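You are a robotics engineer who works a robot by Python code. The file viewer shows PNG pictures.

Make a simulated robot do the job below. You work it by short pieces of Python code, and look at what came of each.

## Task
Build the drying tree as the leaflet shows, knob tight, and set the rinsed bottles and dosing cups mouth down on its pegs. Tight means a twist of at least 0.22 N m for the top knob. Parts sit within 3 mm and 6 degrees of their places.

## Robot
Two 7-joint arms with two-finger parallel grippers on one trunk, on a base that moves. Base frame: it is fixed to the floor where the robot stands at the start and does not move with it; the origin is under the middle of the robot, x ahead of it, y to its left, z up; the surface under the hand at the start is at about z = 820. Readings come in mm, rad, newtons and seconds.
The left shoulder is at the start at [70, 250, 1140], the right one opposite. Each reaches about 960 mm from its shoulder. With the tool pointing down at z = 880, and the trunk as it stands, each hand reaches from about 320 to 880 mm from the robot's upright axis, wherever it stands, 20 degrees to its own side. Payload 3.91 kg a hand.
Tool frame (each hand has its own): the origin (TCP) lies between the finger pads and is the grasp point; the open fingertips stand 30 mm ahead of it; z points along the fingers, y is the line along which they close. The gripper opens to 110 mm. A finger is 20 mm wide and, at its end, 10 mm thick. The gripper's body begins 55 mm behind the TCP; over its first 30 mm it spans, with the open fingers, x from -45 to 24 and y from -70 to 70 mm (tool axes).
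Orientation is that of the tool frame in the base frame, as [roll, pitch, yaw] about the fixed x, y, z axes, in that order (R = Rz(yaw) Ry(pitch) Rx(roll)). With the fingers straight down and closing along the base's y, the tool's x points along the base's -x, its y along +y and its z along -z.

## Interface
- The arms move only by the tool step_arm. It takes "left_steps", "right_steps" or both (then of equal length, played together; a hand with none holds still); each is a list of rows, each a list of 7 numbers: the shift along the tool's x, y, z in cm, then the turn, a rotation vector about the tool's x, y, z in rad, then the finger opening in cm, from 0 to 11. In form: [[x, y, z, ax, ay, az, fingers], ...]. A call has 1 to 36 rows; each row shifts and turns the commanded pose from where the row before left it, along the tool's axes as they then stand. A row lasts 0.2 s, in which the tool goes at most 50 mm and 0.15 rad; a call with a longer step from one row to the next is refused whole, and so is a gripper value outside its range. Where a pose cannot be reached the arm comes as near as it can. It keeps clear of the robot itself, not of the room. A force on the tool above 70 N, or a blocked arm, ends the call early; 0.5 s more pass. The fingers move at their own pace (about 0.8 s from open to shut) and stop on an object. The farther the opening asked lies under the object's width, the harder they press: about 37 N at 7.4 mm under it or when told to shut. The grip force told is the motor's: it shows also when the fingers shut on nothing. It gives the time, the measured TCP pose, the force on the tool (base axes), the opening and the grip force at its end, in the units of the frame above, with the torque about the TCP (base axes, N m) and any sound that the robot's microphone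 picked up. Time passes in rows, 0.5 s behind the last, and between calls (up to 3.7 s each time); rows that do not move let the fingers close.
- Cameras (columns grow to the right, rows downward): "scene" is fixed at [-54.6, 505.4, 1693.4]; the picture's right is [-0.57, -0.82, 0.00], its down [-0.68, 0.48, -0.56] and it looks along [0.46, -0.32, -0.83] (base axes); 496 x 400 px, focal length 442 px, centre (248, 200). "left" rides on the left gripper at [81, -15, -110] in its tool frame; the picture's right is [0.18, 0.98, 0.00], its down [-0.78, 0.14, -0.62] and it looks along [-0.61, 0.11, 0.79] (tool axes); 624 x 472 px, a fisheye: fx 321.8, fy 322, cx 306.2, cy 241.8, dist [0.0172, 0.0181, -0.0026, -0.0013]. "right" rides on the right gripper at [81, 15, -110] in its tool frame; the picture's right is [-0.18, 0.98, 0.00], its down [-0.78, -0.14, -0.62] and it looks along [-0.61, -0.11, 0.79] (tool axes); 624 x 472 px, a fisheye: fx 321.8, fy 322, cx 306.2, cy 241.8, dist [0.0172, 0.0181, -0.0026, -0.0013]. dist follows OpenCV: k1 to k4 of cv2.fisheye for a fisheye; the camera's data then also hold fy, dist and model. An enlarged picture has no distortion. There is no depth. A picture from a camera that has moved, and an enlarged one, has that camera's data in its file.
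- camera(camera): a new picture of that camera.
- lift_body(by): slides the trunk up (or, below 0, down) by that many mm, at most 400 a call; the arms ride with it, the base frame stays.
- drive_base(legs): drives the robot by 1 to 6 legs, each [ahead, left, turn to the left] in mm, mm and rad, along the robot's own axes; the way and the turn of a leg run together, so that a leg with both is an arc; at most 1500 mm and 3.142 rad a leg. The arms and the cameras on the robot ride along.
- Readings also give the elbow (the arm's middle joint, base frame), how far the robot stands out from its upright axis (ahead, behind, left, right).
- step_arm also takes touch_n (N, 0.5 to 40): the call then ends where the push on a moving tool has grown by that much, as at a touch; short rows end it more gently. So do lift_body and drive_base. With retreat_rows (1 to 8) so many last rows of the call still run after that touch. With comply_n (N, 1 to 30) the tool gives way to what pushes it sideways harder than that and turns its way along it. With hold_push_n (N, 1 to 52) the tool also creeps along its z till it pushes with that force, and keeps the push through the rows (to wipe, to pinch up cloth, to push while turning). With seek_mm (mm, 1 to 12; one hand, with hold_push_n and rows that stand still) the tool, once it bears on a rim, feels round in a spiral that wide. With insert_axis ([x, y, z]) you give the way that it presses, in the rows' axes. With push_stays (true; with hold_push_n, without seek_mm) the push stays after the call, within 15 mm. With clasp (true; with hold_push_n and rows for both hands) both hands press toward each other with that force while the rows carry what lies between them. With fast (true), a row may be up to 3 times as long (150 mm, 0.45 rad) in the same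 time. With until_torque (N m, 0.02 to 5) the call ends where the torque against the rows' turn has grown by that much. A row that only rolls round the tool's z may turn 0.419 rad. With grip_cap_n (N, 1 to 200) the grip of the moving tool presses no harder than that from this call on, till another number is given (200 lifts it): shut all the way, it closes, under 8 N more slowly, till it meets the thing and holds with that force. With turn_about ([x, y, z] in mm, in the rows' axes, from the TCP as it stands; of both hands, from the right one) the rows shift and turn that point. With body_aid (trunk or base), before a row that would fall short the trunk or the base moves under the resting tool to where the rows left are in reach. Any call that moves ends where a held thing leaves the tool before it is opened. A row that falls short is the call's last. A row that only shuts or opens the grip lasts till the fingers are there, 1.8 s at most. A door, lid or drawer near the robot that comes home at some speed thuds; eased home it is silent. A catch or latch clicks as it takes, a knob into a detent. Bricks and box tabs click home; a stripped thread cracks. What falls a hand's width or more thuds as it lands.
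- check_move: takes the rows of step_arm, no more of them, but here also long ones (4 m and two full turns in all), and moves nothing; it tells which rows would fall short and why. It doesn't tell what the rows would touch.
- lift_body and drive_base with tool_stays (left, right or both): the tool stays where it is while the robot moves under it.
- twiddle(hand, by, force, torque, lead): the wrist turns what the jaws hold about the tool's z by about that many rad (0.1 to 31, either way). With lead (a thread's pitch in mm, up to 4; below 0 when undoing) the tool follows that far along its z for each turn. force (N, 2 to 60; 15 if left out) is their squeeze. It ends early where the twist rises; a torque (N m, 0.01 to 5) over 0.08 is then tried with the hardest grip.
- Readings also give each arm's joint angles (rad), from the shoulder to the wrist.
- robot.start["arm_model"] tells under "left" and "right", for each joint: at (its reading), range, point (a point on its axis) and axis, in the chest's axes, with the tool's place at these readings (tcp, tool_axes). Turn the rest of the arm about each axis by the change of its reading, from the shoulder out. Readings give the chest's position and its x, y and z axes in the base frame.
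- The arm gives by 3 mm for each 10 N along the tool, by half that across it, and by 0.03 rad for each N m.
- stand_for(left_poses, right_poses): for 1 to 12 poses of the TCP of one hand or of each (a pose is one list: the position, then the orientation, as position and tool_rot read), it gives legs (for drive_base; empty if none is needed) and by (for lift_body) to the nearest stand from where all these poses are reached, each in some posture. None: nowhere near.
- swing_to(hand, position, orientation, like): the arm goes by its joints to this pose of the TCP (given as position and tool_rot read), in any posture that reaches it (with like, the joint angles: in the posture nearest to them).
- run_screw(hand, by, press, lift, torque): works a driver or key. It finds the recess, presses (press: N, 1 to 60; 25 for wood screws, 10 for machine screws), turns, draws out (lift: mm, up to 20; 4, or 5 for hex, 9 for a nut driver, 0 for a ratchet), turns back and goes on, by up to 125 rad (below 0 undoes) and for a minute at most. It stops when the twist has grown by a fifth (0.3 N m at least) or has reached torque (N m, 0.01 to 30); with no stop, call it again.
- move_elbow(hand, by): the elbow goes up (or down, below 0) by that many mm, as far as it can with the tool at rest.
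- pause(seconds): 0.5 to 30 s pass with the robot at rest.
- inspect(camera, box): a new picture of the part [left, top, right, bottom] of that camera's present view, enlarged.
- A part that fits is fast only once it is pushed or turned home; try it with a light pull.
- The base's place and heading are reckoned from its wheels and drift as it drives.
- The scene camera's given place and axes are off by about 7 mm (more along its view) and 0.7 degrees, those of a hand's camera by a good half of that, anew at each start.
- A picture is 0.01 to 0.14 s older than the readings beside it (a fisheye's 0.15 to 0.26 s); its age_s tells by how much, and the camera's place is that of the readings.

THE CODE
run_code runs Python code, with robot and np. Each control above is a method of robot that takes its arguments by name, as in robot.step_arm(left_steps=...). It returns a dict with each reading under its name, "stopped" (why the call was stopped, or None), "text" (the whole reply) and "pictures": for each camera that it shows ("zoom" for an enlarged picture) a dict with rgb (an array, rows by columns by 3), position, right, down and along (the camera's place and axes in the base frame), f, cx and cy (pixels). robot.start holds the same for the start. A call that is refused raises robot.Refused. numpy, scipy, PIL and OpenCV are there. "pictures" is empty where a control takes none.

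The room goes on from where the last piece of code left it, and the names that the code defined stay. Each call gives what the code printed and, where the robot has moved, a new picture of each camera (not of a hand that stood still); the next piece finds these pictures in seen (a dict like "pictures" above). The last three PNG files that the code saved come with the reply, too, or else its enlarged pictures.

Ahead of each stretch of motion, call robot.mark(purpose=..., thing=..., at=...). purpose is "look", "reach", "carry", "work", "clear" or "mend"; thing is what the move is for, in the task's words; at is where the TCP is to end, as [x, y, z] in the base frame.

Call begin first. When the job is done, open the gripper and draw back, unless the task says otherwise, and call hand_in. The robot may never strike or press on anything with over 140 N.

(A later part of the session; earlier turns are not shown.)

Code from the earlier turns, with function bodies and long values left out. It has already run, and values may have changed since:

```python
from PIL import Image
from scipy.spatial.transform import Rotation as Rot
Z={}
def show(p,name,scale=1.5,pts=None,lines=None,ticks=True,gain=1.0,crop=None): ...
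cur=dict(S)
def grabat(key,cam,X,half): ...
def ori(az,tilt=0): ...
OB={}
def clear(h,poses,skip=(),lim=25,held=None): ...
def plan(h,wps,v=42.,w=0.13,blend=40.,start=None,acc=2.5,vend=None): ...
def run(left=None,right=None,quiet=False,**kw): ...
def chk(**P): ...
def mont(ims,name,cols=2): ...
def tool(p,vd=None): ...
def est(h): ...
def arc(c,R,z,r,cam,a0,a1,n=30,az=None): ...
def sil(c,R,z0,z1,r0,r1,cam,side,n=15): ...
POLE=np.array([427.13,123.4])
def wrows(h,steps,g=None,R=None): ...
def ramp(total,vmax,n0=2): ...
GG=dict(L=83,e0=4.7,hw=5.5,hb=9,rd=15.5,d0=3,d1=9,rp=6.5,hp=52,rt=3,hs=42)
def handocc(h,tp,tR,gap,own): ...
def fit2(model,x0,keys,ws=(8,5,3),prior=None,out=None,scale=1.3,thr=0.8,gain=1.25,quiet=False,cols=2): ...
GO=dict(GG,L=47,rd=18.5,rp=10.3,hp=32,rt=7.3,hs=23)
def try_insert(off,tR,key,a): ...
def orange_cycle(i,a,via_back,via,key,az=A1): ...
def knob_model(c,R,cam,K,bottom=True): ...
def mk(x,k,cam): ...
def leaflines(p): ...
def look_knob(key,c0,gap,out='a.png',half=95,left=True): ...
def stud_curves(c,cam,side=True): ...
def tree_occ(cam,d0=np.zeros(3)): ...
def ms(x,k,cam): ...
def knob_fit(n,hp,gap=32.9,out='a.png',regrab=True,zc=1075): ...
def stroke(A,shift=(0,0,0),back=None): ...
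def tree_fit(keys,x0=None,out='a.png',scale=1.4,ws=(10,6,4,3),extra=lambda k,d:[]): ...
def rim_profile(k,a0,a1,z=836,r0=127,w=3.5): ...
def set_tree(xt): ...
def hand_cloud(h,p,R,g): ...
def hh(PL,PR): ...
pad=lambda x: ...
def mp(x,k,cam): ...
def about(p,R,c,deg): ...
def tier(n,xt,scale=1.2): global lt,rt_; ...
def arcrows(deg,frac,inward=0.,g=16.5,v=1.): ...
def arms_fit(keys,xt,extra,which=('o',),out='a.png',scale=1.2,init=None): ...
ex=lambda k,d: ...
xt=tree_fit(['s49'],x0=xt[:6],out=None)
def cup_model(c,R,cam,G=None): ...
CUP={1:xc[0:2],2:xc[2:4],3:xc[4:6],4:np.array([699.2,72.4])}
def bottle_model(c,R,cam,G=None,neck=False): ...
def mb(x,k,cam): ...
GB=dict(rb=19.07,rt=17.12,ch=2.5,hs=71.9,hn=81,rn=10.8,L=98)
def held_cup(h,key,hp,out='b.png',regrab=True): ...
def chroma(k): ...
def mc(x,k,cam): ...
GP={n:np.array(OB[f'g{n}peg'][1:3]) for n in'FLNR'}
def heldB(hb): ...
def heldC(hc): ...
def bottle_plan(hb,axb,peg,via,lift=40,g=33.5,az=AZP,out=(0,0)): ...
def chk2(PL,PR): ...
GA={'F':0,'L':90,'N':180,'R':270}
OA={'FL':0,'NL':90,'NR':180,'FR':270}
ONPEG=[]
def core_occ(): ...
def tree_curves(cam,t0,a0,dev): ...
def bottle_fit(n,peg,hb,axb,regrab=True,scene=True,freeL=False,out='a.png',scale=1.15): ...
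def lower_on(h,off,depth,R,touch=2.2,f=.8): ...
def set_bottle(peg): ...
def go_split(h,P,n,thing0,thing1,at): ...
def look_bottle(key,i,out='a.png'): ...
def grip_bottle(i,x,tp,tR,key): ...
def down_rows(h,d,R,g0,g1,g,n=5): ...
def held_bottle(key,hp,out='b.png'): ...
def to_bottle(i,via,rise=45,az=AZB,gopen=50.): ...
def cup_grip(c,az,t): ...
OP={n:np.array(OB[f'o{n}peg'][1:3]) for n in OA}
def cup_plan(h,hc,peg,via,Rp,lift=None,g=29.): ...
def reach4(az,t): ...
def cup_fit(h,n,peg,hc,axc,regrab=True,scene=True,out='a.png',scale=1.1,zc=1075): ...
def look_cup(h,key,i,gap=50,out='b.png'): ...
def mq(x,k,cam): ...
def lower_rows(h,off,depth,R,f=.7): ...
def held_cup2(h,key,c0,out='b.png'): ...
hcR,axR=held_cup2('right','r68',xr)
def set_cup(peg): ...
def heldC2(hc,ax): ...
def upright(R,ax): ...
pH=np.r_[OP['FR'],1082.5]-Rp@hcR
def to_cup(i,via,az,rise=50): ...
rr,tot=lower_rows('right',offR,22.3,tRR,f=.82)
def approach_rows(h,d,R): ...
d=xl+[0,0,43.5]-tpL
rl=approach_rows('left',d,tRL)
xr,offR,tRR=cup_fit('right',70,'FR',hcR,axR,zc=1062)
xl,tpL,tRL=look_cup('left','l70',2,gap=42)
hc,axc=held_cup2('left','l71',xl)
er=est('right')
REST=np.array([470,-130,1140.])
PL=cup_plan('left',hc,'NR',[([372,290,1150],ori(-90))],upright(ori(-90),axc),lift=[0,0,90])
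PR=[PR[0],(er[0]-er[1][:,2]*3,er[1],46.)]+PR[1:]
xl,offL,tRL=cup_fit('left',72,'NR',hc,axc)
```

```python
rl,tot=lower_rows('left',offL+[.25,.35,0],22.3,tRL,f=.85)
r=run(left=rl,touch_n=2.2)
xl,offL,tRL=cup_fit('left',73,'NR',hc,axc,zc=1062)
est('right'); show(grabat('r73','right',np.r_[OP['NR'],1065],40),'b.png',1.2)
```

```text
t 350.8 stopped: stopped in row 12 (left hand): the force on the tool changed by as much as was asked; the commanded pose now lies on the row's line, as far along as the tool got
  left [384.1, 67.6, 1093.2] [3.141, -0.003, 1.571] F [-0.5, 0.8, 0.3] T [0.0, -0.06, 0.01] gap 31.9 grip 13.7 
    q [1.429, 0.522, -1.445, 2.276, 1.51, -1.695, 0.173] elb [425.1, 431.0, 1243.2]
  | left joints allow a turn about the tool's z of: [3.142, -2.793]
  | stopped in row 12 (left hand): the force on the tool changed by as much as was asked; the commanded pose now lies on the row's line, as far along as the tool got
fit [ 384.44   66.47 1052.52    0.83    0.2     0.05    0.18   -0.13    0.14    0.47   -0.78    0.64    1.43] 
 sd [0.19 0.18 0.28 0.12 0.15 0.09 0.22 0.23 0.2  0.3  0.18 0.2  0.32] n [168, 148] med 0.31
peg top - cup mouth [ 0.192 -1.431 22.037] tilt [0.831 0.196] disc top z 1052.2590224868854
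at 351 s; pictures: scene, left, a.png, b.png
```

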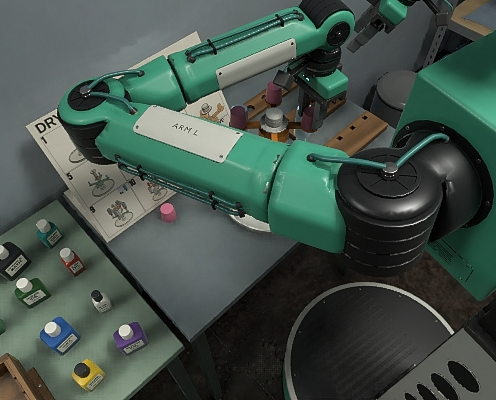

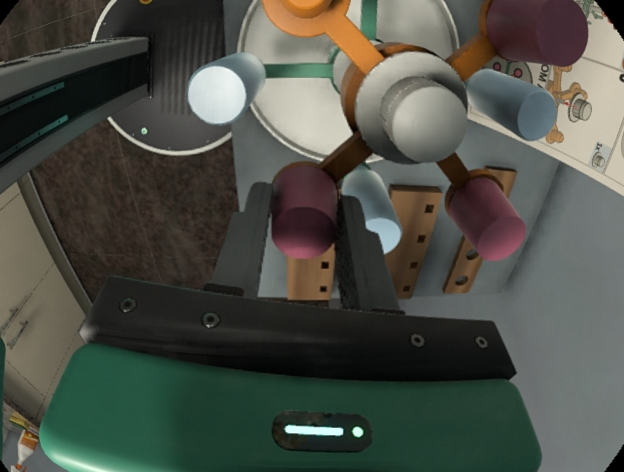

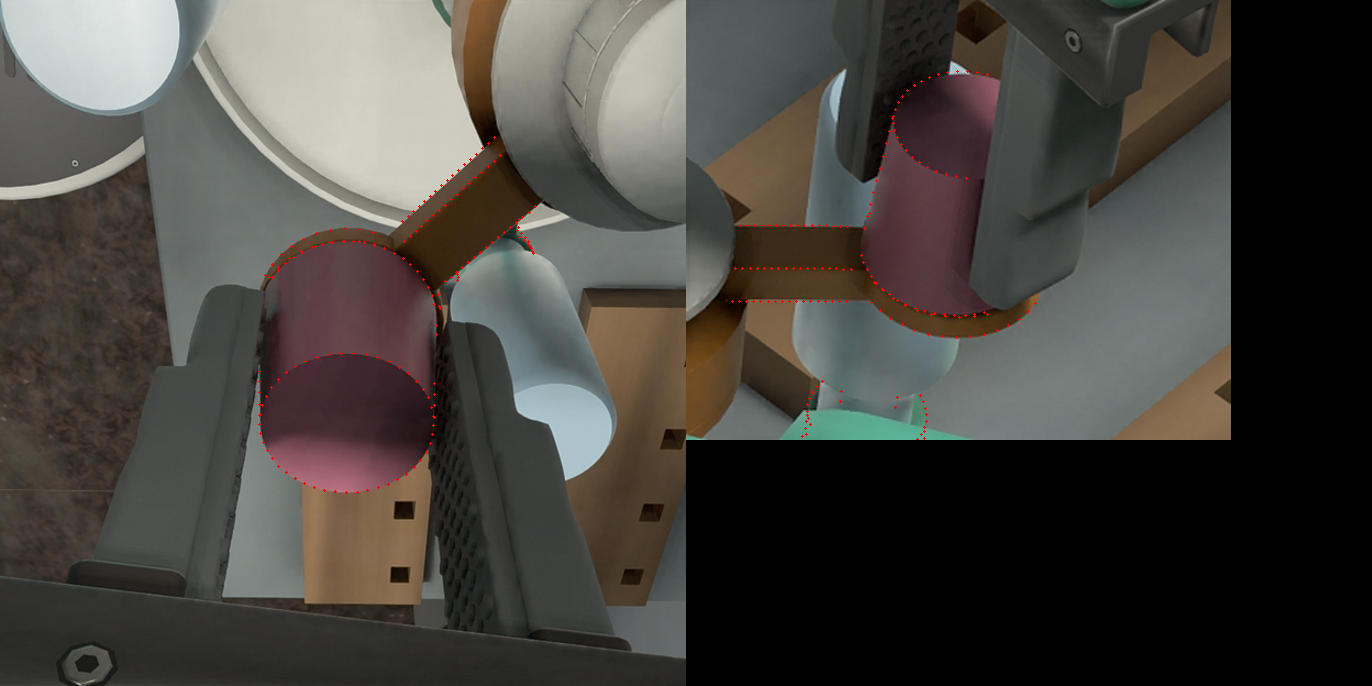

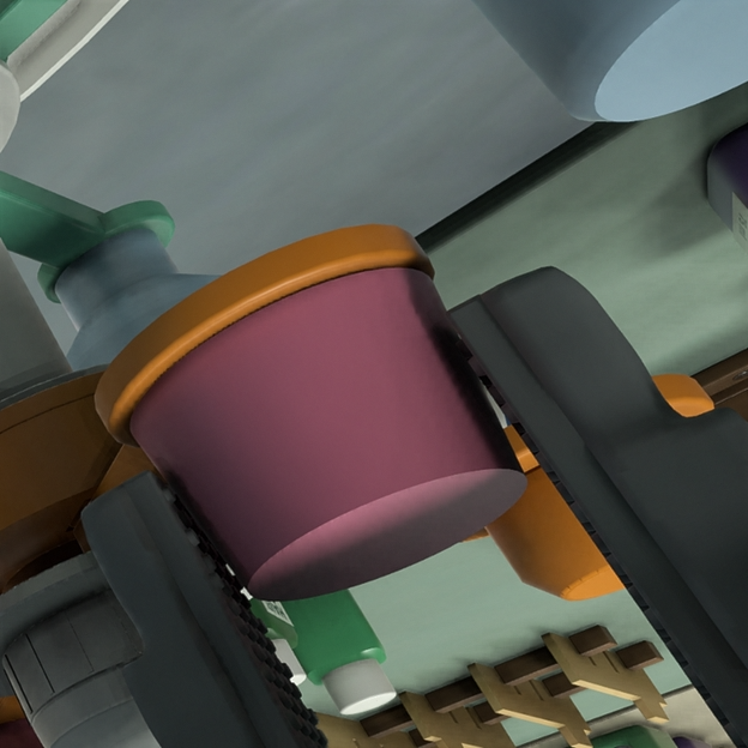

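```python
set_cup('NR')
for az in range(-90,30,10): print(az,clear('left',[(np.r_[CUP[3],862],ori(az),44)],skip=('c3','table'),lim=25))
```

```text
-90 [(4.5, 'leaflet', 'finger', 0), (9.6, 'lbase', 'finger', 0)]
-80 [(5.4, 'leaflet', 'finger', 0), (10.1, 'lbase', 'finger', 0)]
-70 [(4.4, 'leaflet', 'finger', 0), (9.6, 'lbase', 'finger', 0), (24.9, 'leaflet', 'body', 0)]
-60 [(4.2, 'leaflet', 'finger', 0), (9.5, 'lbase', 'finger', 0), (23.6, 'leaflet', 'body', 0)]
-50 [(5.0, 'leaflet', 'finger', 0), (9.8, 'lbase', 'finger', 0), (23.9, 'leaflet', 'body', 0)]
-40 [(6.6, 'leaflet', 'finger', 0), (10.7, 'lbase', 'finger', 0)]
-30 [(9.0, 'leaflet', 'finger', 0), (12.5, 'lbase', 'finger', 0)]
-20 [(12.3, 'leaflet', 'finger', 0), (15.2, 'lbase', 'finger', 0)]
-10 [(16.4, 'leaflet', 'finger', 0), (18.9, 'lbase', 'finger', 0)]
0 [(21.3, 'leaflet', 'finger', 0), (23.4, 'lbase', 'finger', 0)]
10 []
20 [(20.5, 'leaflet', 'finger', 0), (22.7, 'lbase', 'finger', 0)]
at 351 s; pictures: none, as the robot has not moved
```

```python
e=est('left'); AZ3=-15
P=[e,(e[0],e[1],45.),(e[0]+[0,0,3],e[1],45.)]
P+=plan('left',[(e[0]+[0,0,55],e[1],47),([440,270,1150],ori(-45),50),(np.r_[CUP[3]-[6,2],985],ori(AZ3),50),(np.r_[CUP[3],894],ori(AZ3),50)],start=P[-1],blend=[16,50,30],v=42)[1:]+[(np.r_[CUP[3],892],ori(AZ3),50)]
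c=clear('left',P[2:],lim=22); print(len(P),c); chk(left=P); assert c[0][0]>3.5
robot.mark(purpose='reach',thing='dosing cup 4',at=[*CUP[3],862])
r=run(left=P)
xl,tpL,tRL=look_cup('left','l74',3)
est('right'); show(grabat('r74','right',np.r_[OP['NR'],1065],40),'a.png',1.)
```

```text
21 [(4.4, 'CNR', 'finger', 0), (11.1, 'c3', 'finger', 18), (11.5, 'oNRpeg', 'finger', 0), (13.7, 'oNRdisc', 'finger', 0), (14.6, 'oNRbar', 'finger', 0), (21.1, 'knobf', 'finger', 0)]
every row is in reach
t 355.7 stopped: None
  left [505.5, 362.0, 889.5] [-3.14, 0.005, 2.875] F [0.5, -0.2, 0.3] T [0.02, 0.0, 0.01] gap 50.2 grip 0.1 
    q [1.073, 1.114, -1.51, 1.869, 1.234, -1.265, 0.534] elb [240.6, 600.6, 1199.8]
  | left joints allow a turn about the tool's z of: [3.491, -2.443]
fit [504.3  360.83 817.85] 
 sd [0.09 0.03 0.17] n [90] med 0.15
cup - tcp [ -1.007  -0.724 -72.014]
at 356 s; pictures: scene, left, b.png, a.png
```

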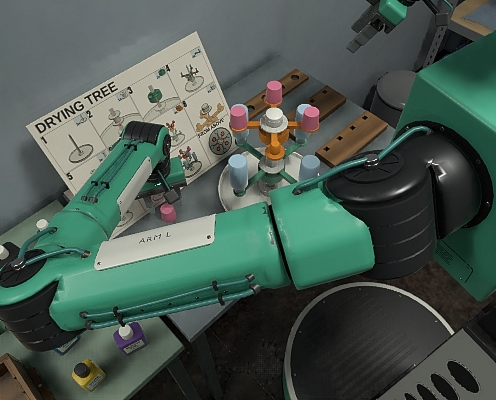

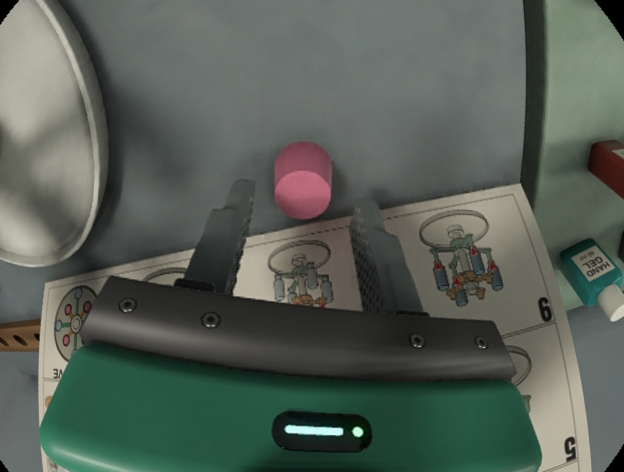

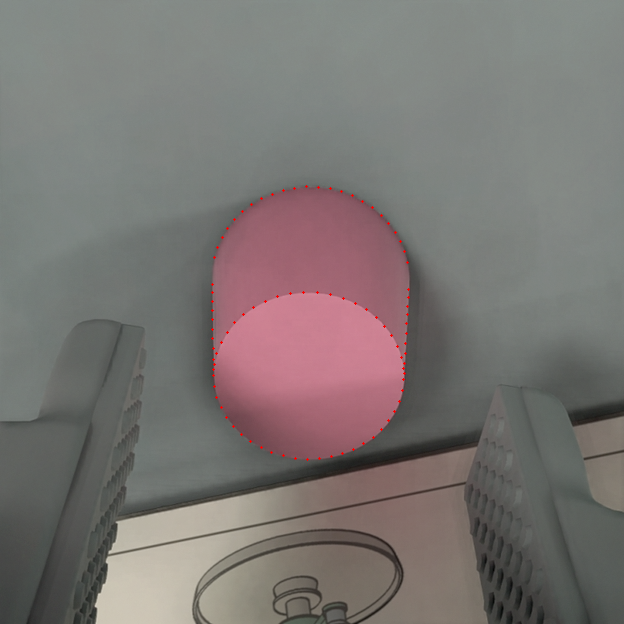

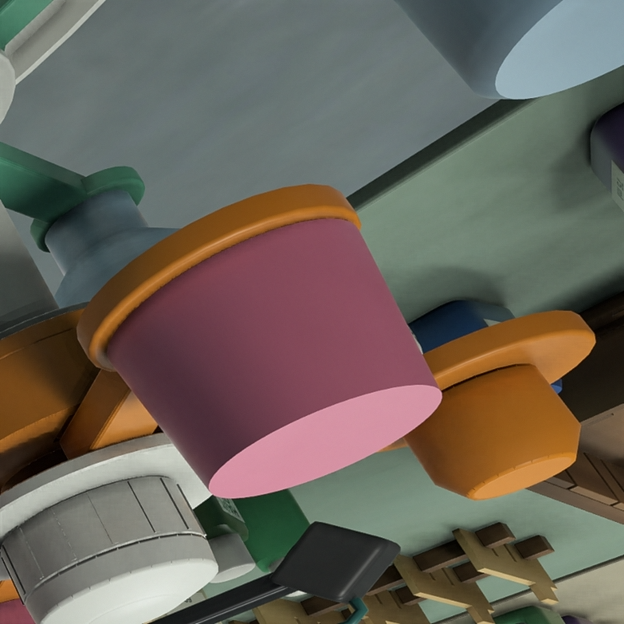

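```python
d=xl+[0,0,43]-tpL; d[:2]*=.85
r=run(left=down_rows('left',d,tRL,49,42,29,4)); assert 30.5<r['left_finger_gap']<34
hc,axc=held_cup2('left','l75',xl); OB.pop('c3')
PL=cup_plan('left',hc,'NL',[([425,285,1150],ori(-28))],upright(ori(-35),axc),lift=[-6,-2,90]); chk(left=PL)
for p in PL: print(p[0].round(0),end=' ')
```

```text
t 358.0 stopped: None
  left [503.7, 359.1, 862.8] [3.138, 0.001, 2.88] F [-0.3, -0.8, -0.4] T [-0.05, -0.01, -0.03] gap 31.4 grip 10.9 
    q [1.033, 1.086, -1.52, 1.831, 1.199, -1.227, 0.543] elb [244.8, 595.6, 1185.2]
  | left_mean force: [-0.06, -0.01, 0.26]
  | right_mean force: [0.12, 0.06, -0.14]
  | left joints allow a turn about the tool's z of: [3.491, -2.443]
fit [503.6  360.02 819.15   0.53  -0.03] 
 sd [0.06 0.04 0.1  0.08 0.08] n [83, 84] med 0.24
cup in hand [ 0.373  0.174 44.01 ] axis [0.004 0.006 1.   ] tilt [ 0.535 -0.031]
17 [(9.3, 'table', 'held', 0), (11.7, 'oNLpeg', 'held', 15), (19.0, 'leaflet', 'held', 0), (20.7, 'lbase', 'held', 0), (21.2, 'table', 'finger', 0), (21.6, 'leaflet', 'finger', 0), (21.7, 'oNLpeg', 'finger', 15)]
every row is in reach
[504. 360. 863.] [503. 359. 871.] [502. 359. 894.] [499. 358. 931.] [492. 352. 969.] [ 479.  339. 1003.] [ 467.  326. 1038.] [ 454.  314. 1072.] [ 441.  301. 1107.] [ 426.  280. 1136.] [ 408.  249. 1150.] [ 391.  214. 1153.] [ 375.  181. 1154.] [ 369.  167. 1139.] [ 368.  165. 1132.] [ 368.  165. 1129.] [ 368.  165. 1127.]
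at 358 s; pictures: scene, left, b.png
```

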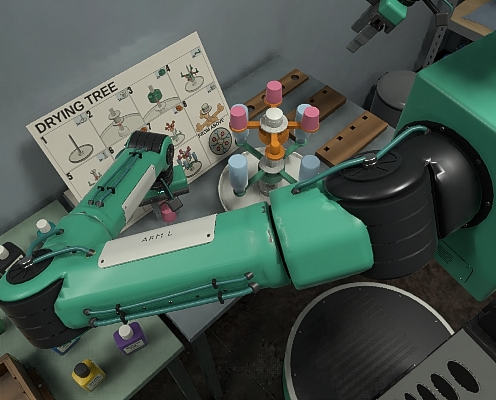

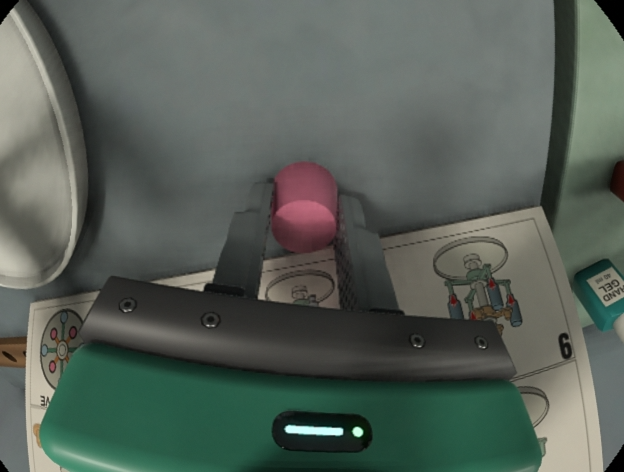

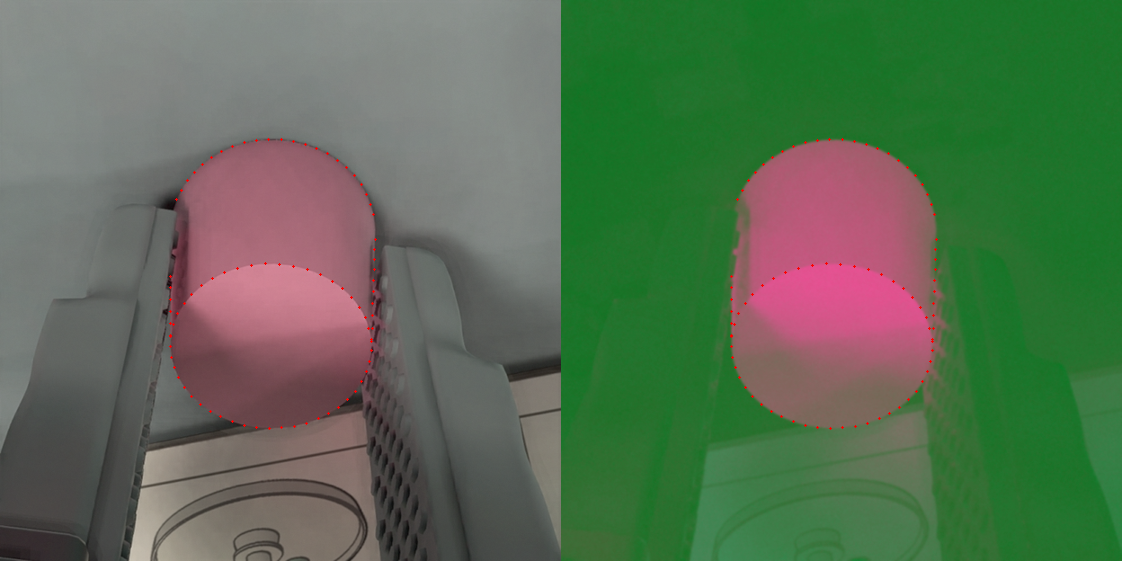

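```python
robot.mark(purpose='carry',thing='dosing cup 4',at=[*OP['NL'],1096])
r=run(left=PL)
xl,offL,tRL=cup_fit('left',76,'NL',hc,axc,scene=False,scale=1.3)
show(grabat('s76','scene',np.r_[OP['NL'],1075],22),'b.png',1.4)
est('right'); show(grabat('r76','right',np.r_[OP['NL'],1075],30),'c.png',1.)
```

```text
t 361.6 stopped: None
  left [367.4, 166.7, 1127.0] [-3.13, 0.001, 2.53] F [-1.1, -0.4, 0.1] T [0.01, 0.0, -0.02] gap 31.4 grip 10.7 
    q [1.506, 0.84, -1.361, 2.429, 1.667, -1.698, 0.981] elb [350.2, 534.9, 1264.9]
  | left joints allow a turn about the tool's z of: [3.84, -1.92]
fit [ 366.5   165.7  1084.27   -0.36    0.28   -0.04   -0.02   -0.01   -0.34   -0.01   -0.58   -1.16    2.05] 
 sd [0.14 0.1  0.26 0.15 0.15 0.2  0.29 0.37 0.35 0.42 0.09 0.07 0.18] n [342] med 0.29
peg top - cup mouth [ 1.207 -0.91  -9.17 ] tilt [-0.361  0.277] disc top z 1052.8015658725046
at 362 s; pictures: scene, left, a.png, b.png, c.png
```

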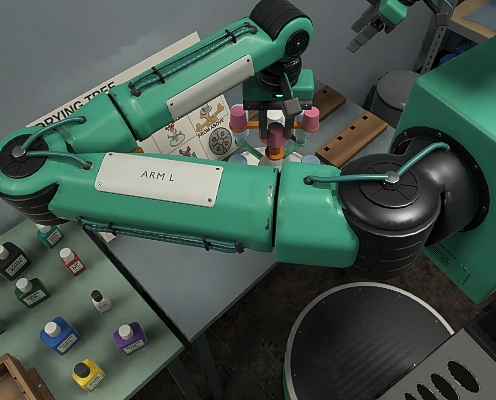

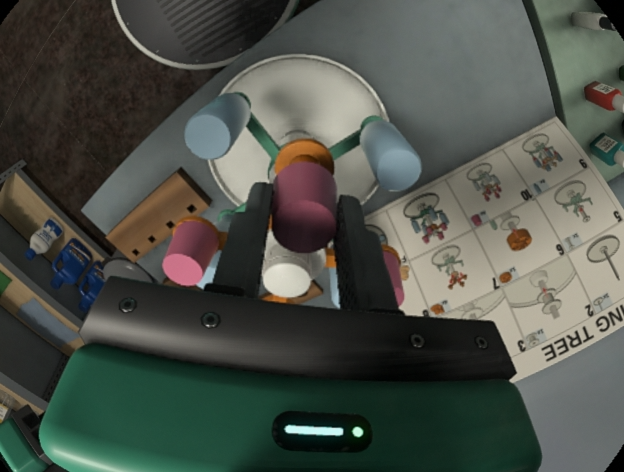

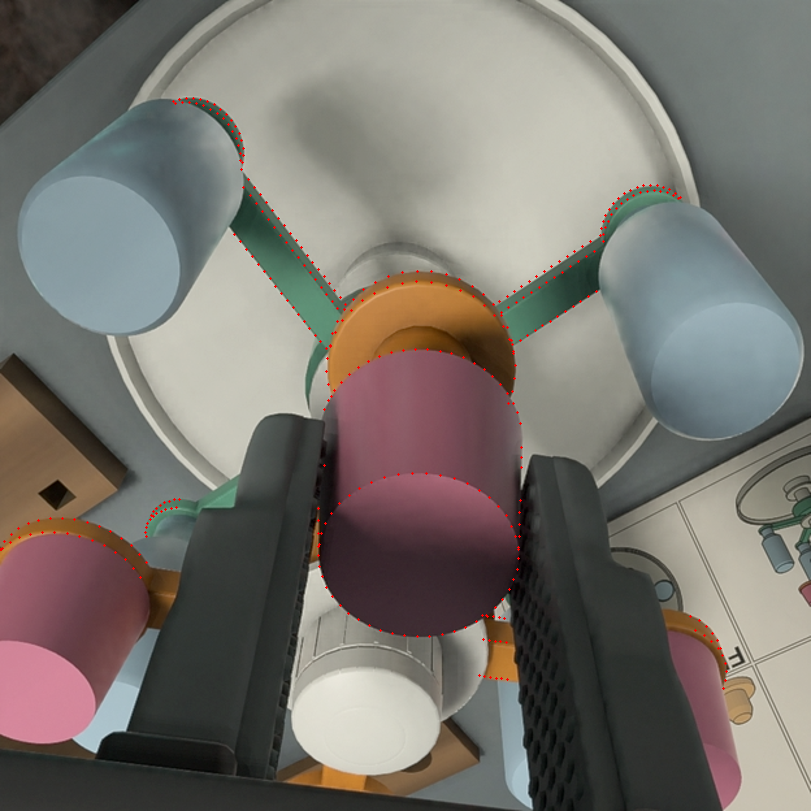

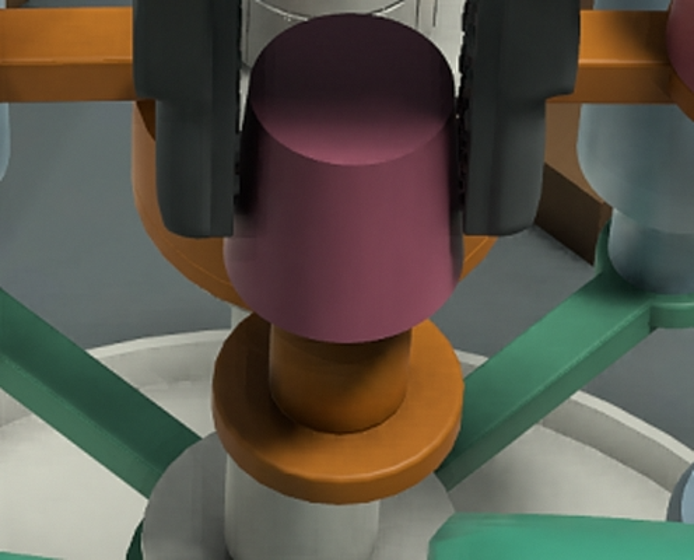

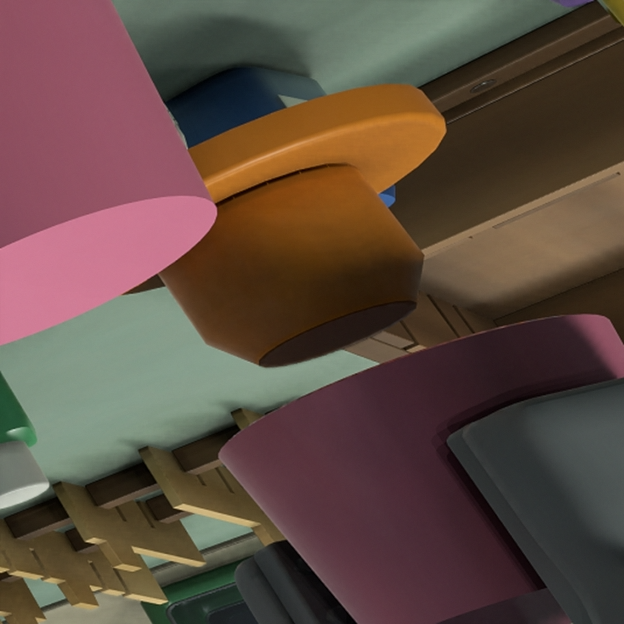

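```python
xl,offL,tRL=cup_fit('left',76,'NL',hc,axc,regrab=False,out=None); assert np.abs(offL[:2]).max()<3
rl,tot=lower_rows('left',offL,22.3,tRL,f=.7)
r=run(left=rl,touch_n=2.2)
xl,offL,tRL=cup_fit('left',77,'NL',hc,axc,zc=1062)
est('right'); show(grabat('r77','right',np.r_[OP['NL'],1065],30),'b.png',1.)
```

```text
fit [ 366.7   165.4  1083.37   -0.38    0.14   -0.1     0.     -0.15   -0.01    0.15   -0.5    -1.4     1.34] 
 sd [0.11 0.09 0.17 0.12 0.13 0.14 0.29 0.29 0.34 0.26 0.08 0.06 0.15] n [345, 266] med 0.49
peg top - cup mouth [ 0.794 -0.837 -8.558] tilt [-0.377  0.137] disc top z 1052.514263677123
t 364.9 stopped: stopped in row 13 (left hand): the force on the tool changed by as much as was asked; the commanded pose now lies on the row's line, as far along as the tool got
  left [367.3, 165.6, 1093.5] [-3.13, 0.001, 2.53] F [-0.5, -0.1, 0.1] T [-0.02, -0.03, 0.03] gap 31.4 grip 10.7 
    q [1.442, 0.843, -1.41, 2.435, 1.564, -1.667, 0.974] elb [349.7, 537.2, 1244.9]
  | left joints allow a turn about the tool's z of: [3.84, -1.92]
  | stopped in row 13 (left hand): the force on the tool changed by as much as was asked; the commanded pose now lies on the row's line, as far along as the tool got
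fit [ 367.29  165.93 1050.79   -0.06   -0.89    0.04    0.11    0.19    0.06    0.57   -0.64   -0.07    0.67] 
 sd [0.19 0.11 0.23 0.18 0.21 0.15 0.11 0.34 0.14 0.31 0.07 0.05 0.12] n [342, 148] med 0.5
peg top - cup mouth [-0.191 -1.3   24.003] tilt [-0.061 -0.889] disc top z 1052.4909555607492
at 365 s; pictures: scene, left, a.png, b.png
```

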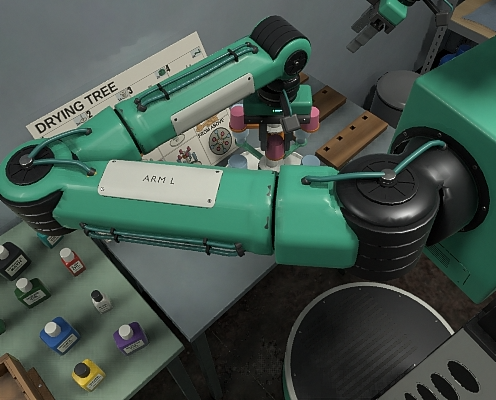

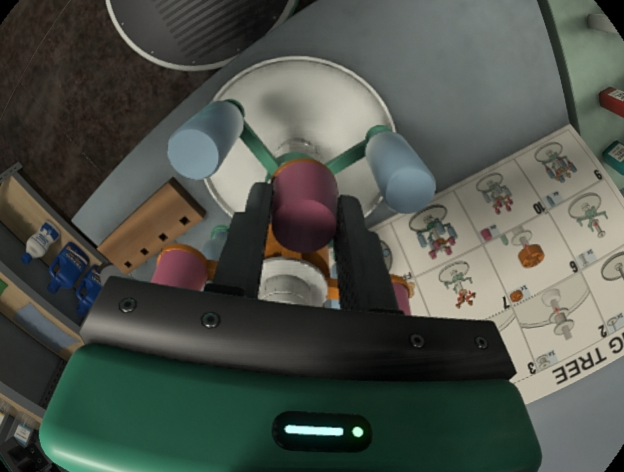

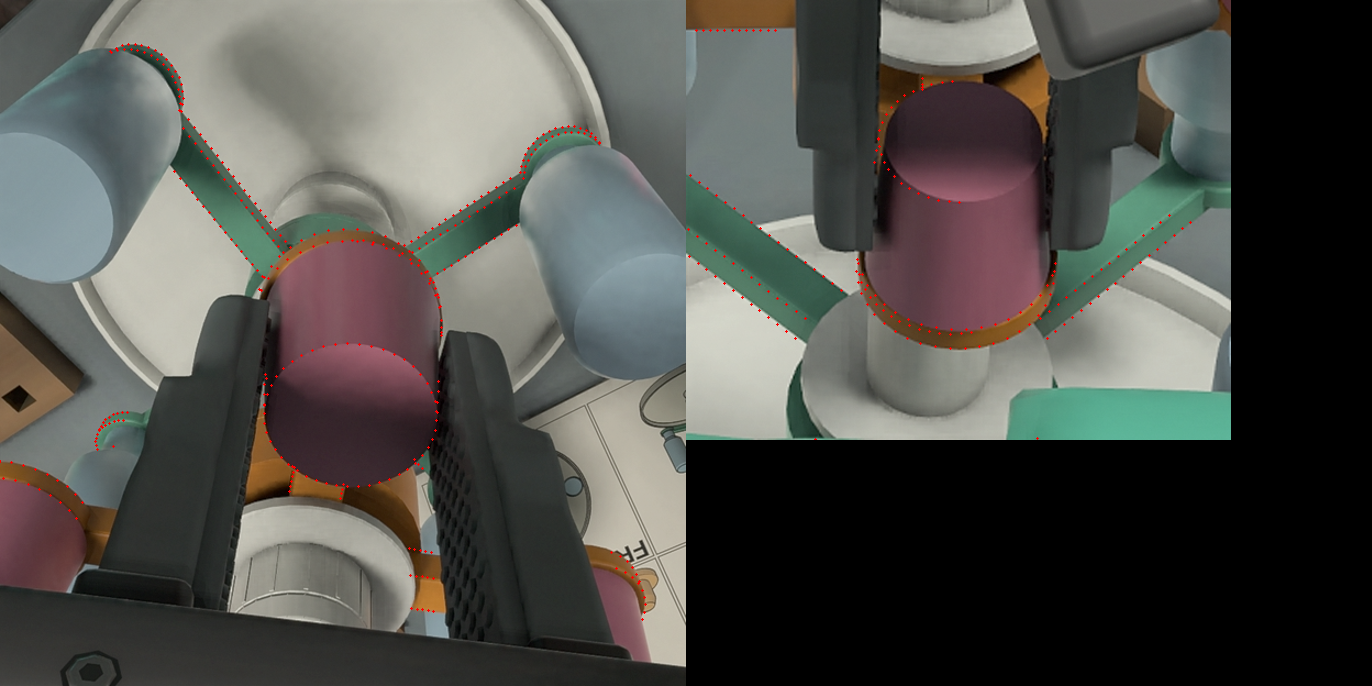

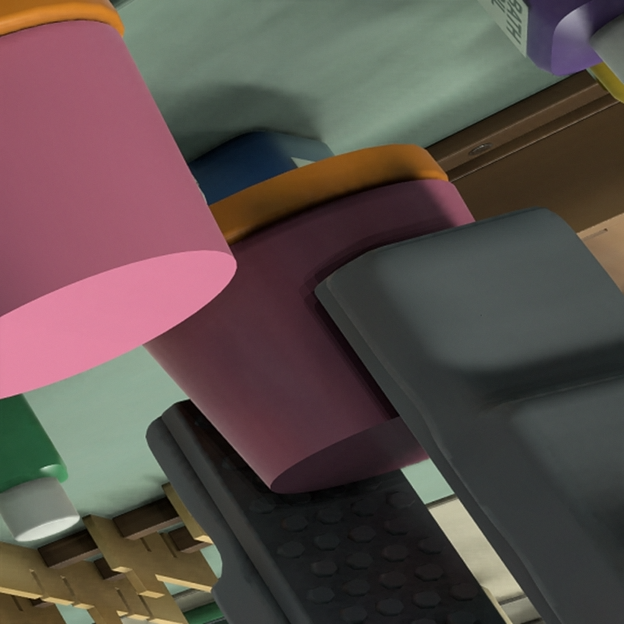

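```python
set_cup('NL'); e=est('left')
P=[e,(e[0],e[1],46.),(e[0]+[0,0,3],e[1],46.)]
P+=plan('left',[(e[0]+[0,0,58],e[1],48),([345,400,1150],e[1],60)],start=P[-1],blend=[18],v=38)[1:]
c=clear('left',P[2:],lim=22); print(len(P),c); chk(left=P)
robot.mark(purpose='clear',thing='dosing cup 4',at=P[-1][0].tolist())
r=run(left=P); est('left'); est('right')
grabat('s78','scene',np.r_[POLE,985],60); grabat('l78','left',np.r_[POLE,985],100); grabat('r78','right',np.r_[POLE,985],100)
show(Z['s78'],'a.png',2); show(Z['l78'],'b.png',1.3,gain=1.2); show(Z['r78'],'c.png',1.3,gain=1.2)
```

```text
13 [(4.2, 'CNL', 'finger', 0), (11.5, 'oNLpeg', 'finger', 0), (15.2, 'oNLdisc', 'finger', 0), (21.8, 'oNLbar', 'finger', 0)]
every row is in reach
t 368.2 stopped: None
  left [343.5, 398.6, 1148.9] [-3.127, 0.007, 2.531] F [-0.1, 0.2, 0.7] T [0.02, 0.0, 0.0] gap 59.3 grip 0.1 
    q [1.426, 1.616, -1.211, 2.403, 1.744, -1.698, 0.19] elb [75.0, 646.8, 1289.6]
  | left joints allow a turn about the tool's z of: [3.142, -2.793]
at 368 s; pictures: scene, left, a.png, b.png, c.png
```

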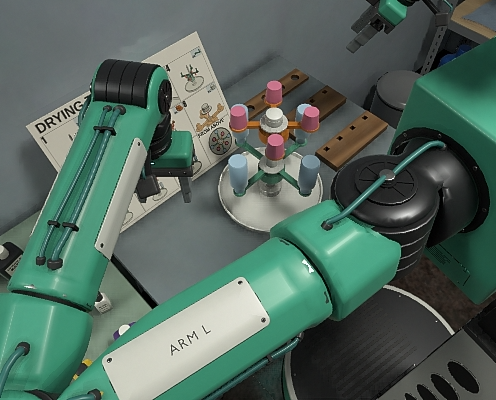

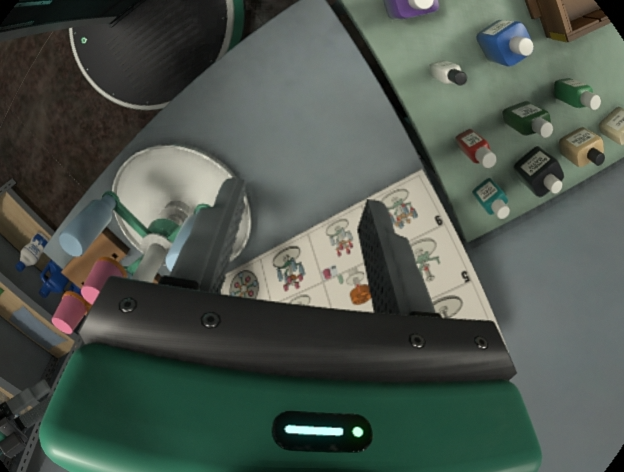

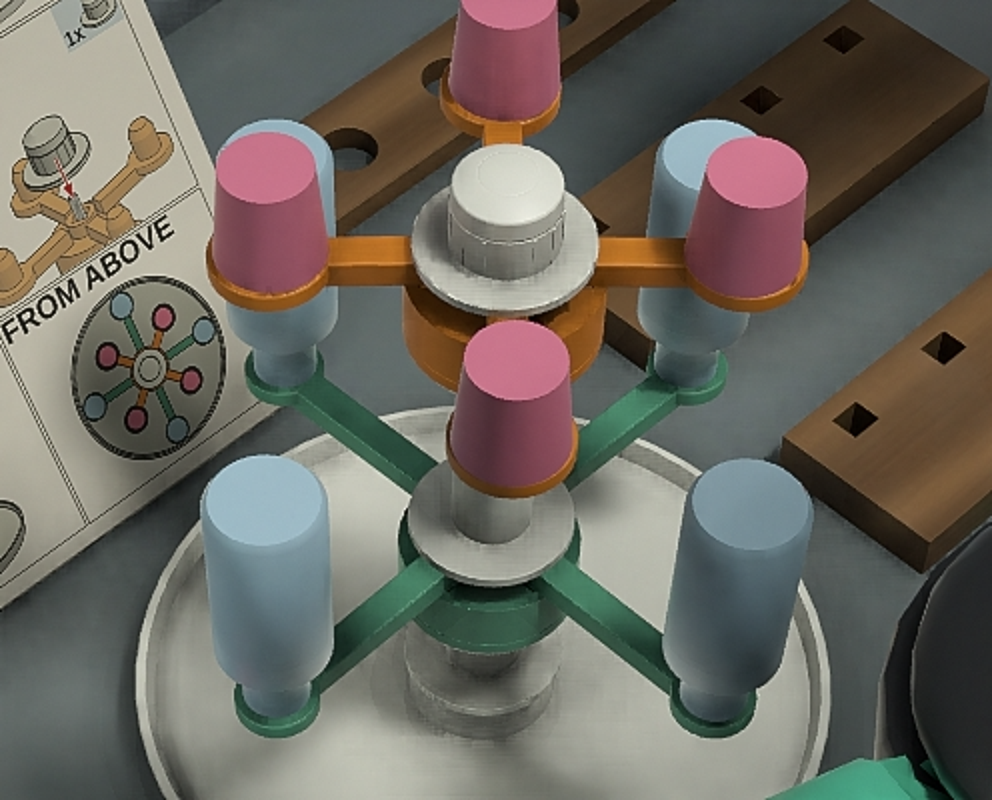

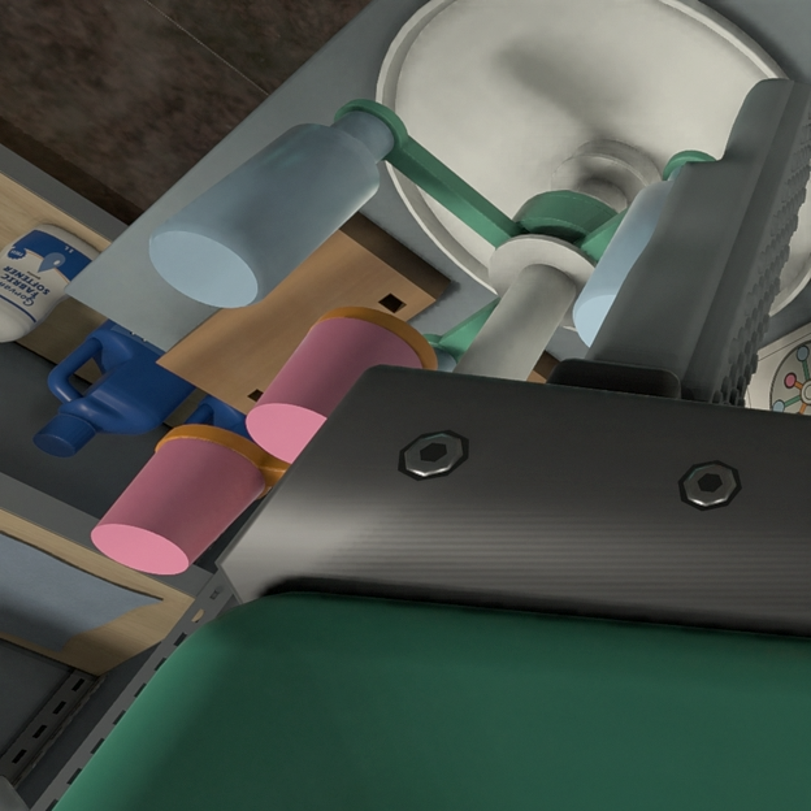

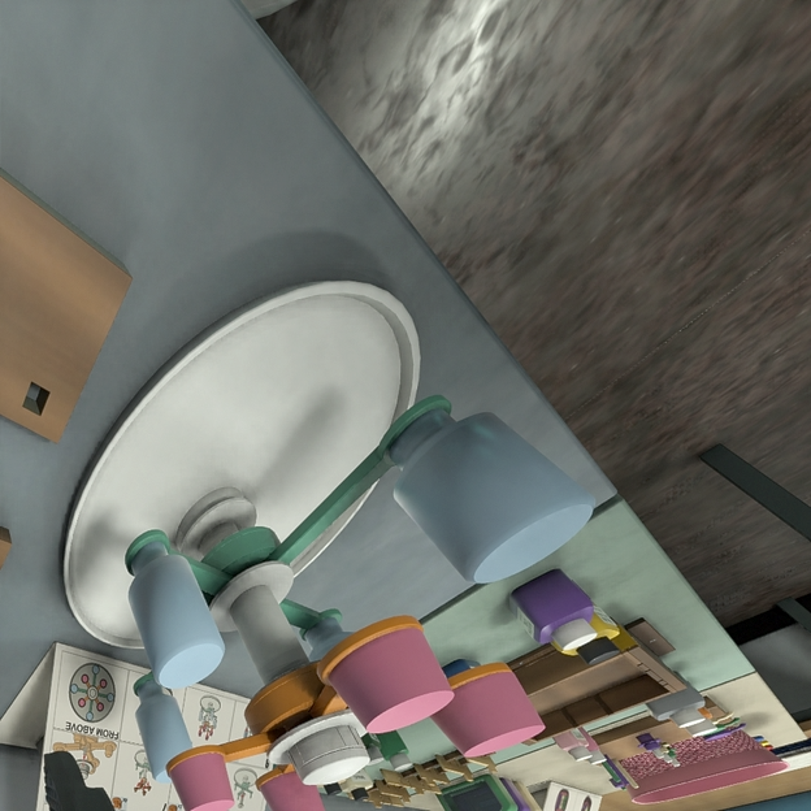

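```python
rt_=tool(cur['right']); ONP=list(ONPEG); ims=[]
def item_fit(t,peg):
    P=(GP if t=='g' else OP)[peg]; zc=965 if t=='g' else 1065; a0=(GA if t=='g' else OA)[peg]; G=GG if t=='g' else GO
    grabat('fs','scene',np.r_[P,zc],26 if t=='g' else 17); grabat('fr','right',np.r_[P,zc],42 if t=='g' else 30)
    ONPEG[:]=[o for o in ONP if np.linalg.norm(o[1][:2]-P)>5]
    def m(x,k,cam):
        d=x[9:12] if k=='fr' else np.zeros(3); cm=cam+d; o2,oc2,(pb,Rg)=tree_curves(cm,t,a0,x[4:9])
        R=Rot.from_rotvec(np.radians([x[2],x[3],0])).as_matrix()@Rg; base=pb+Rg@[0,0,G['d1']]+np.r_[x[:2],0]
        if t=='g':
            c=base+R@[0,0,GB['L']]; o,oc=bottle_model(c,R,cm); o+=[arc(c,R,-GB['L'],11,cm,-80,80,20)]+[sil(c,R,-97,-90,11,11,cm,s,6) for s in(1,-1)]; oc+=[('c',c,R,10.7,-97.6,-70)]
        else: o,oc=cup_model(base,R,cm); oc+=[('c',base,R,16.4,0,7)]
        return o+o2,oc+oc2+handocc('right',rt_[0]+x[9:12],rt_[1],60,k=='fr'),d
    x=fit2(m,np.zeros(12),['fs','fr'],ws=(14,8,4,3),thr=.6,prior=lambda x:np.r_[x[:2]/3,x[2:4]/1.5,x[4:9]/[.3,.3,.4,1.5,.7],x[9:]/1.5],quiet=True,out='t.png',scale=.55)
    ims.append(Image.open('t.png').copy()); print(t,peg,'off centre',x[:2].round(1),'lean to peg',x[2:4].round(1),'arm yaw/droop',x[7:9].round(1),'med',fit2.med.round(2))
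for p in'FLNR': item_fit('g',p)
for p in OA: item_fit('o',p)
ONPEG[:]=ONP; mont(ims,'a.png',cols=2)
xtf=tree_fit(['s78'],x0=xt[:6],out=None,extra=lambda k,d:ONPEG)
```

```text
g F off centre [ 0.3 -0.5] lean to peg [-0.2  0.6] arm yaw/droop [-0.   0.3] med 0.68
g L off centre [ 1.  -0.7] lean to peg [-0.1  0. ] arm yaw/droop [0.1 0.8] med 0.49
g N off centre [-0.1  0.4] lean to peg [ 0.1 -0.5] arm yaw/droop [0.1 0.7] med 0.46
g R off centre [0.5 1.2] lean to peg [1.2 0.1] arm yaw/droop [-0.9 -0.3] med 0.4
o FL off centre [-0.  -0.7] lean to peg [-0.4  0.3] arm yaw/droop [0.9 0.4] med 0.52
o NL off centre [-1.1  0.9] lean to peg [-0.1 -0.4] arm yaw/droop [0.1 0.9] med 0.5
o NR off centre [-0.5  2. ] lean to peg [-0.3 -0.3] arm yaw/droop [0.5 0.9] med 0.66
o FR off centre [ 0.  -1.5] lean to peg [0.1 0.4] arm yaw/droop [0.7 0.3] med 0.58
fit [426.81 123.35  10.16 425.57 123.49  54.96] 
 sd [0.07 0.06 0.04 0.07 0.08 0.06] n [671] med 0.46
at 368 s; pictures: t.png, a.png
```

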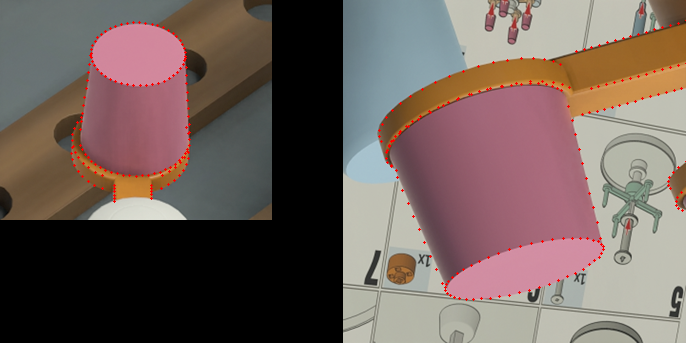

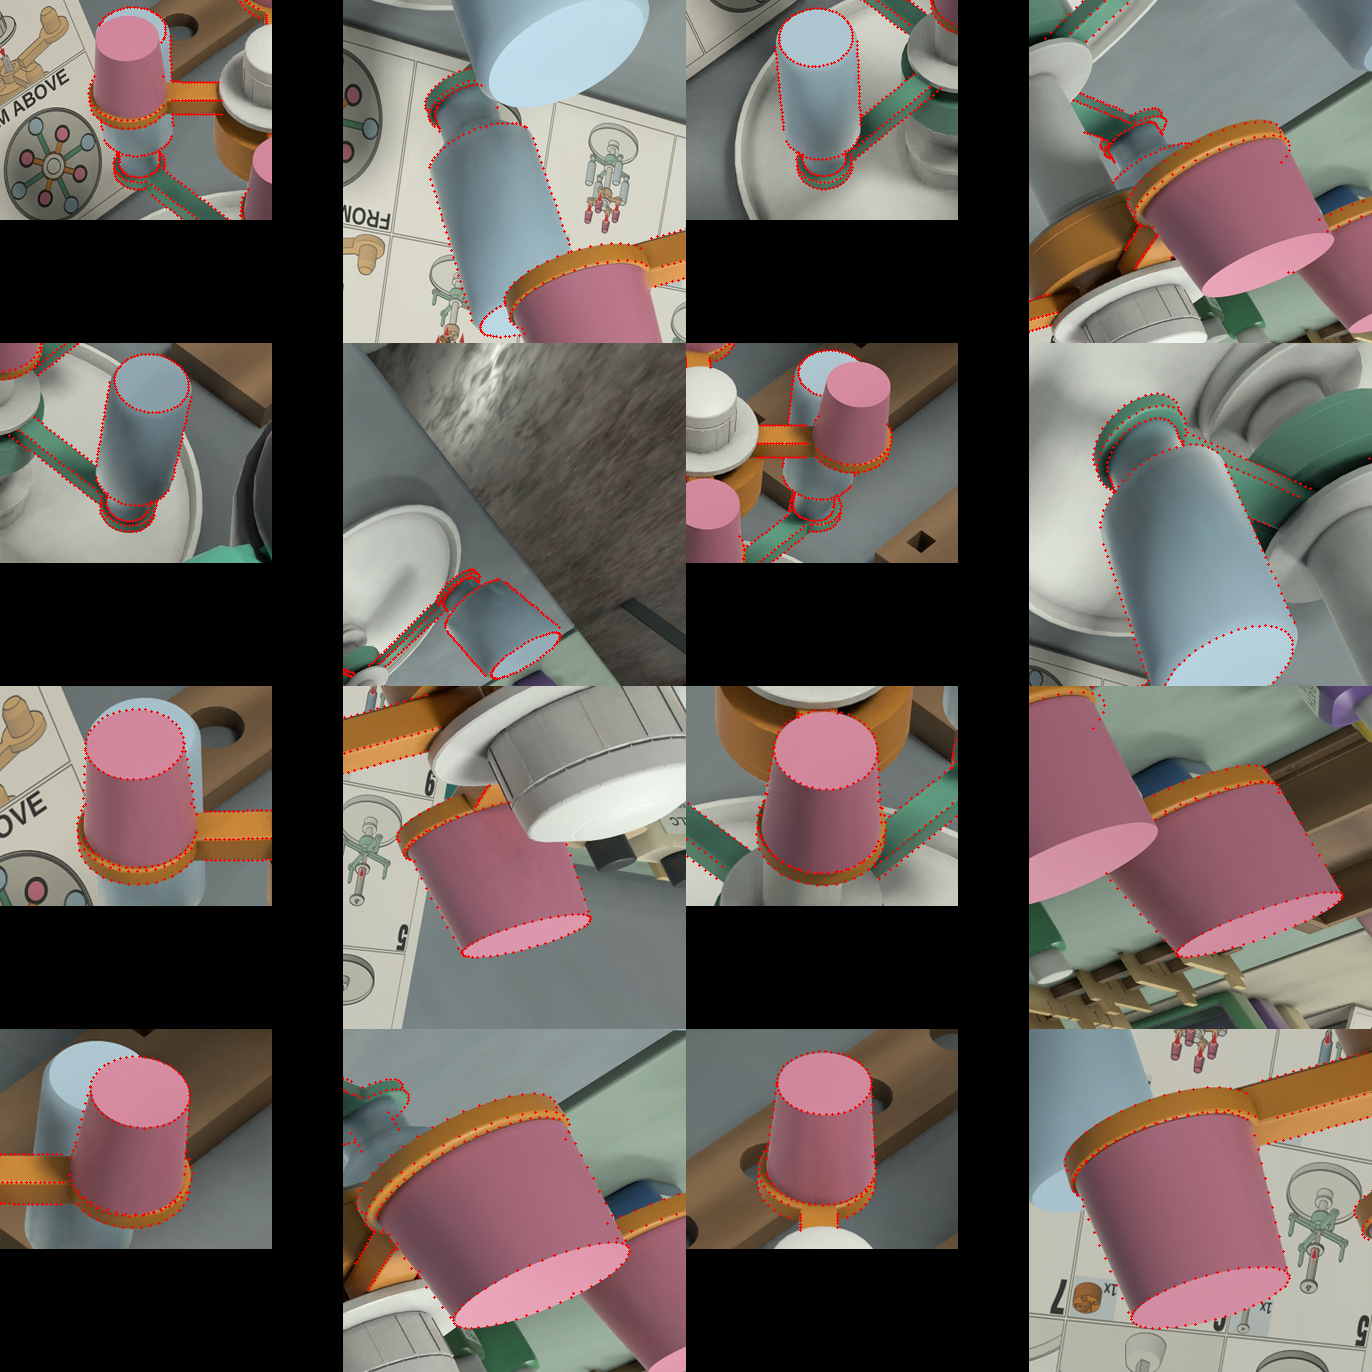

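```python
grabat('s79','scene',np.r_[POLE,975],52)
mont([show(Z[k],None,6,crop=(195,30,315,145)) for k in('s49','s79')],'a.png',cols=2)
a=Z['s49']['rgb'][70:110,222:288].astype(float).mean(2); b=Z['s79']['rgb'][70:110,222:288].astype(float).mean(2)
ga,gb=np.diff(a[18:34].mean(0)),np.diff(b[18:34].mean(0)); print([(s,round(float(np.corrcoef(ga[8:-8],np.roll(gb,s)[8:-8])[0,1]),2)) for s in range(-3,4)])
```

```text
[(-3, 0.15), (-2, 0.1), (-1, -0.51), (0, 0.93), (1, -0.49), (2, 0.03), (3, 0.25)]
at 368 s; pictures: a.png
```

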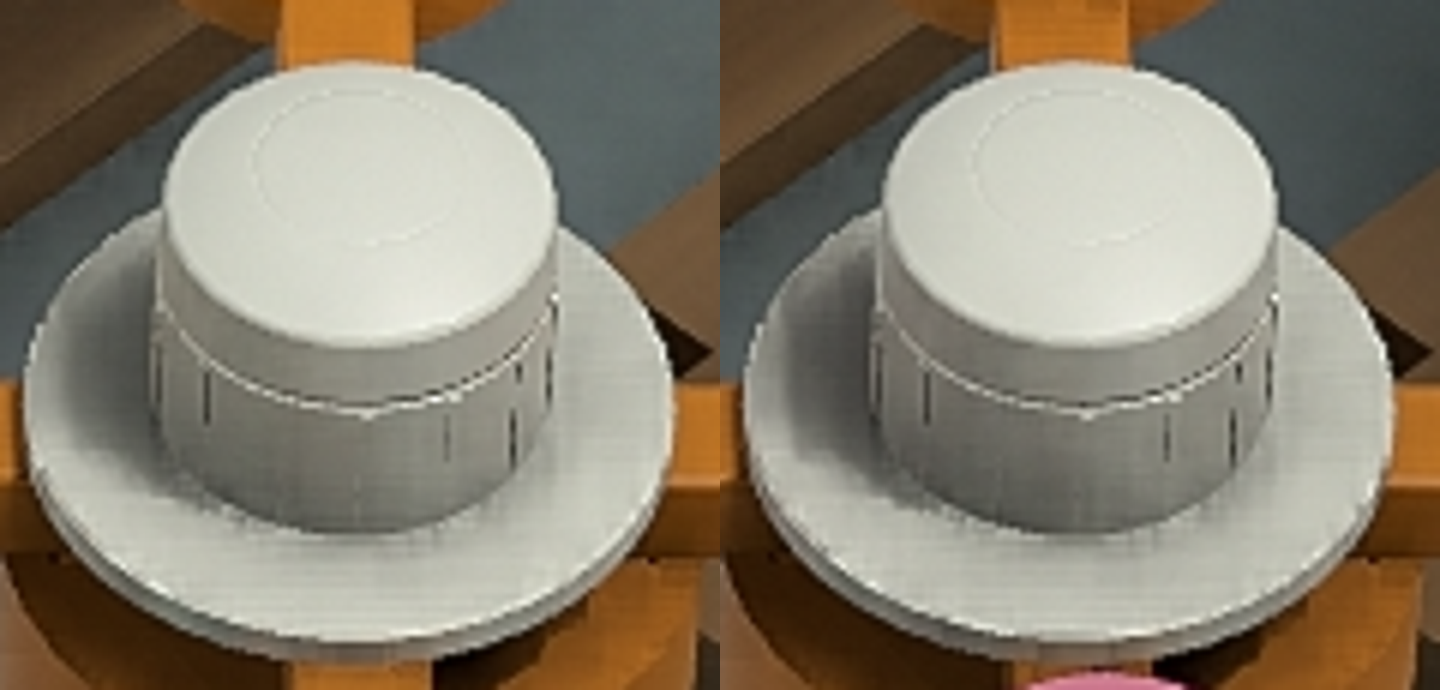

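Request:
hand_in()

```text
Handed in.
```

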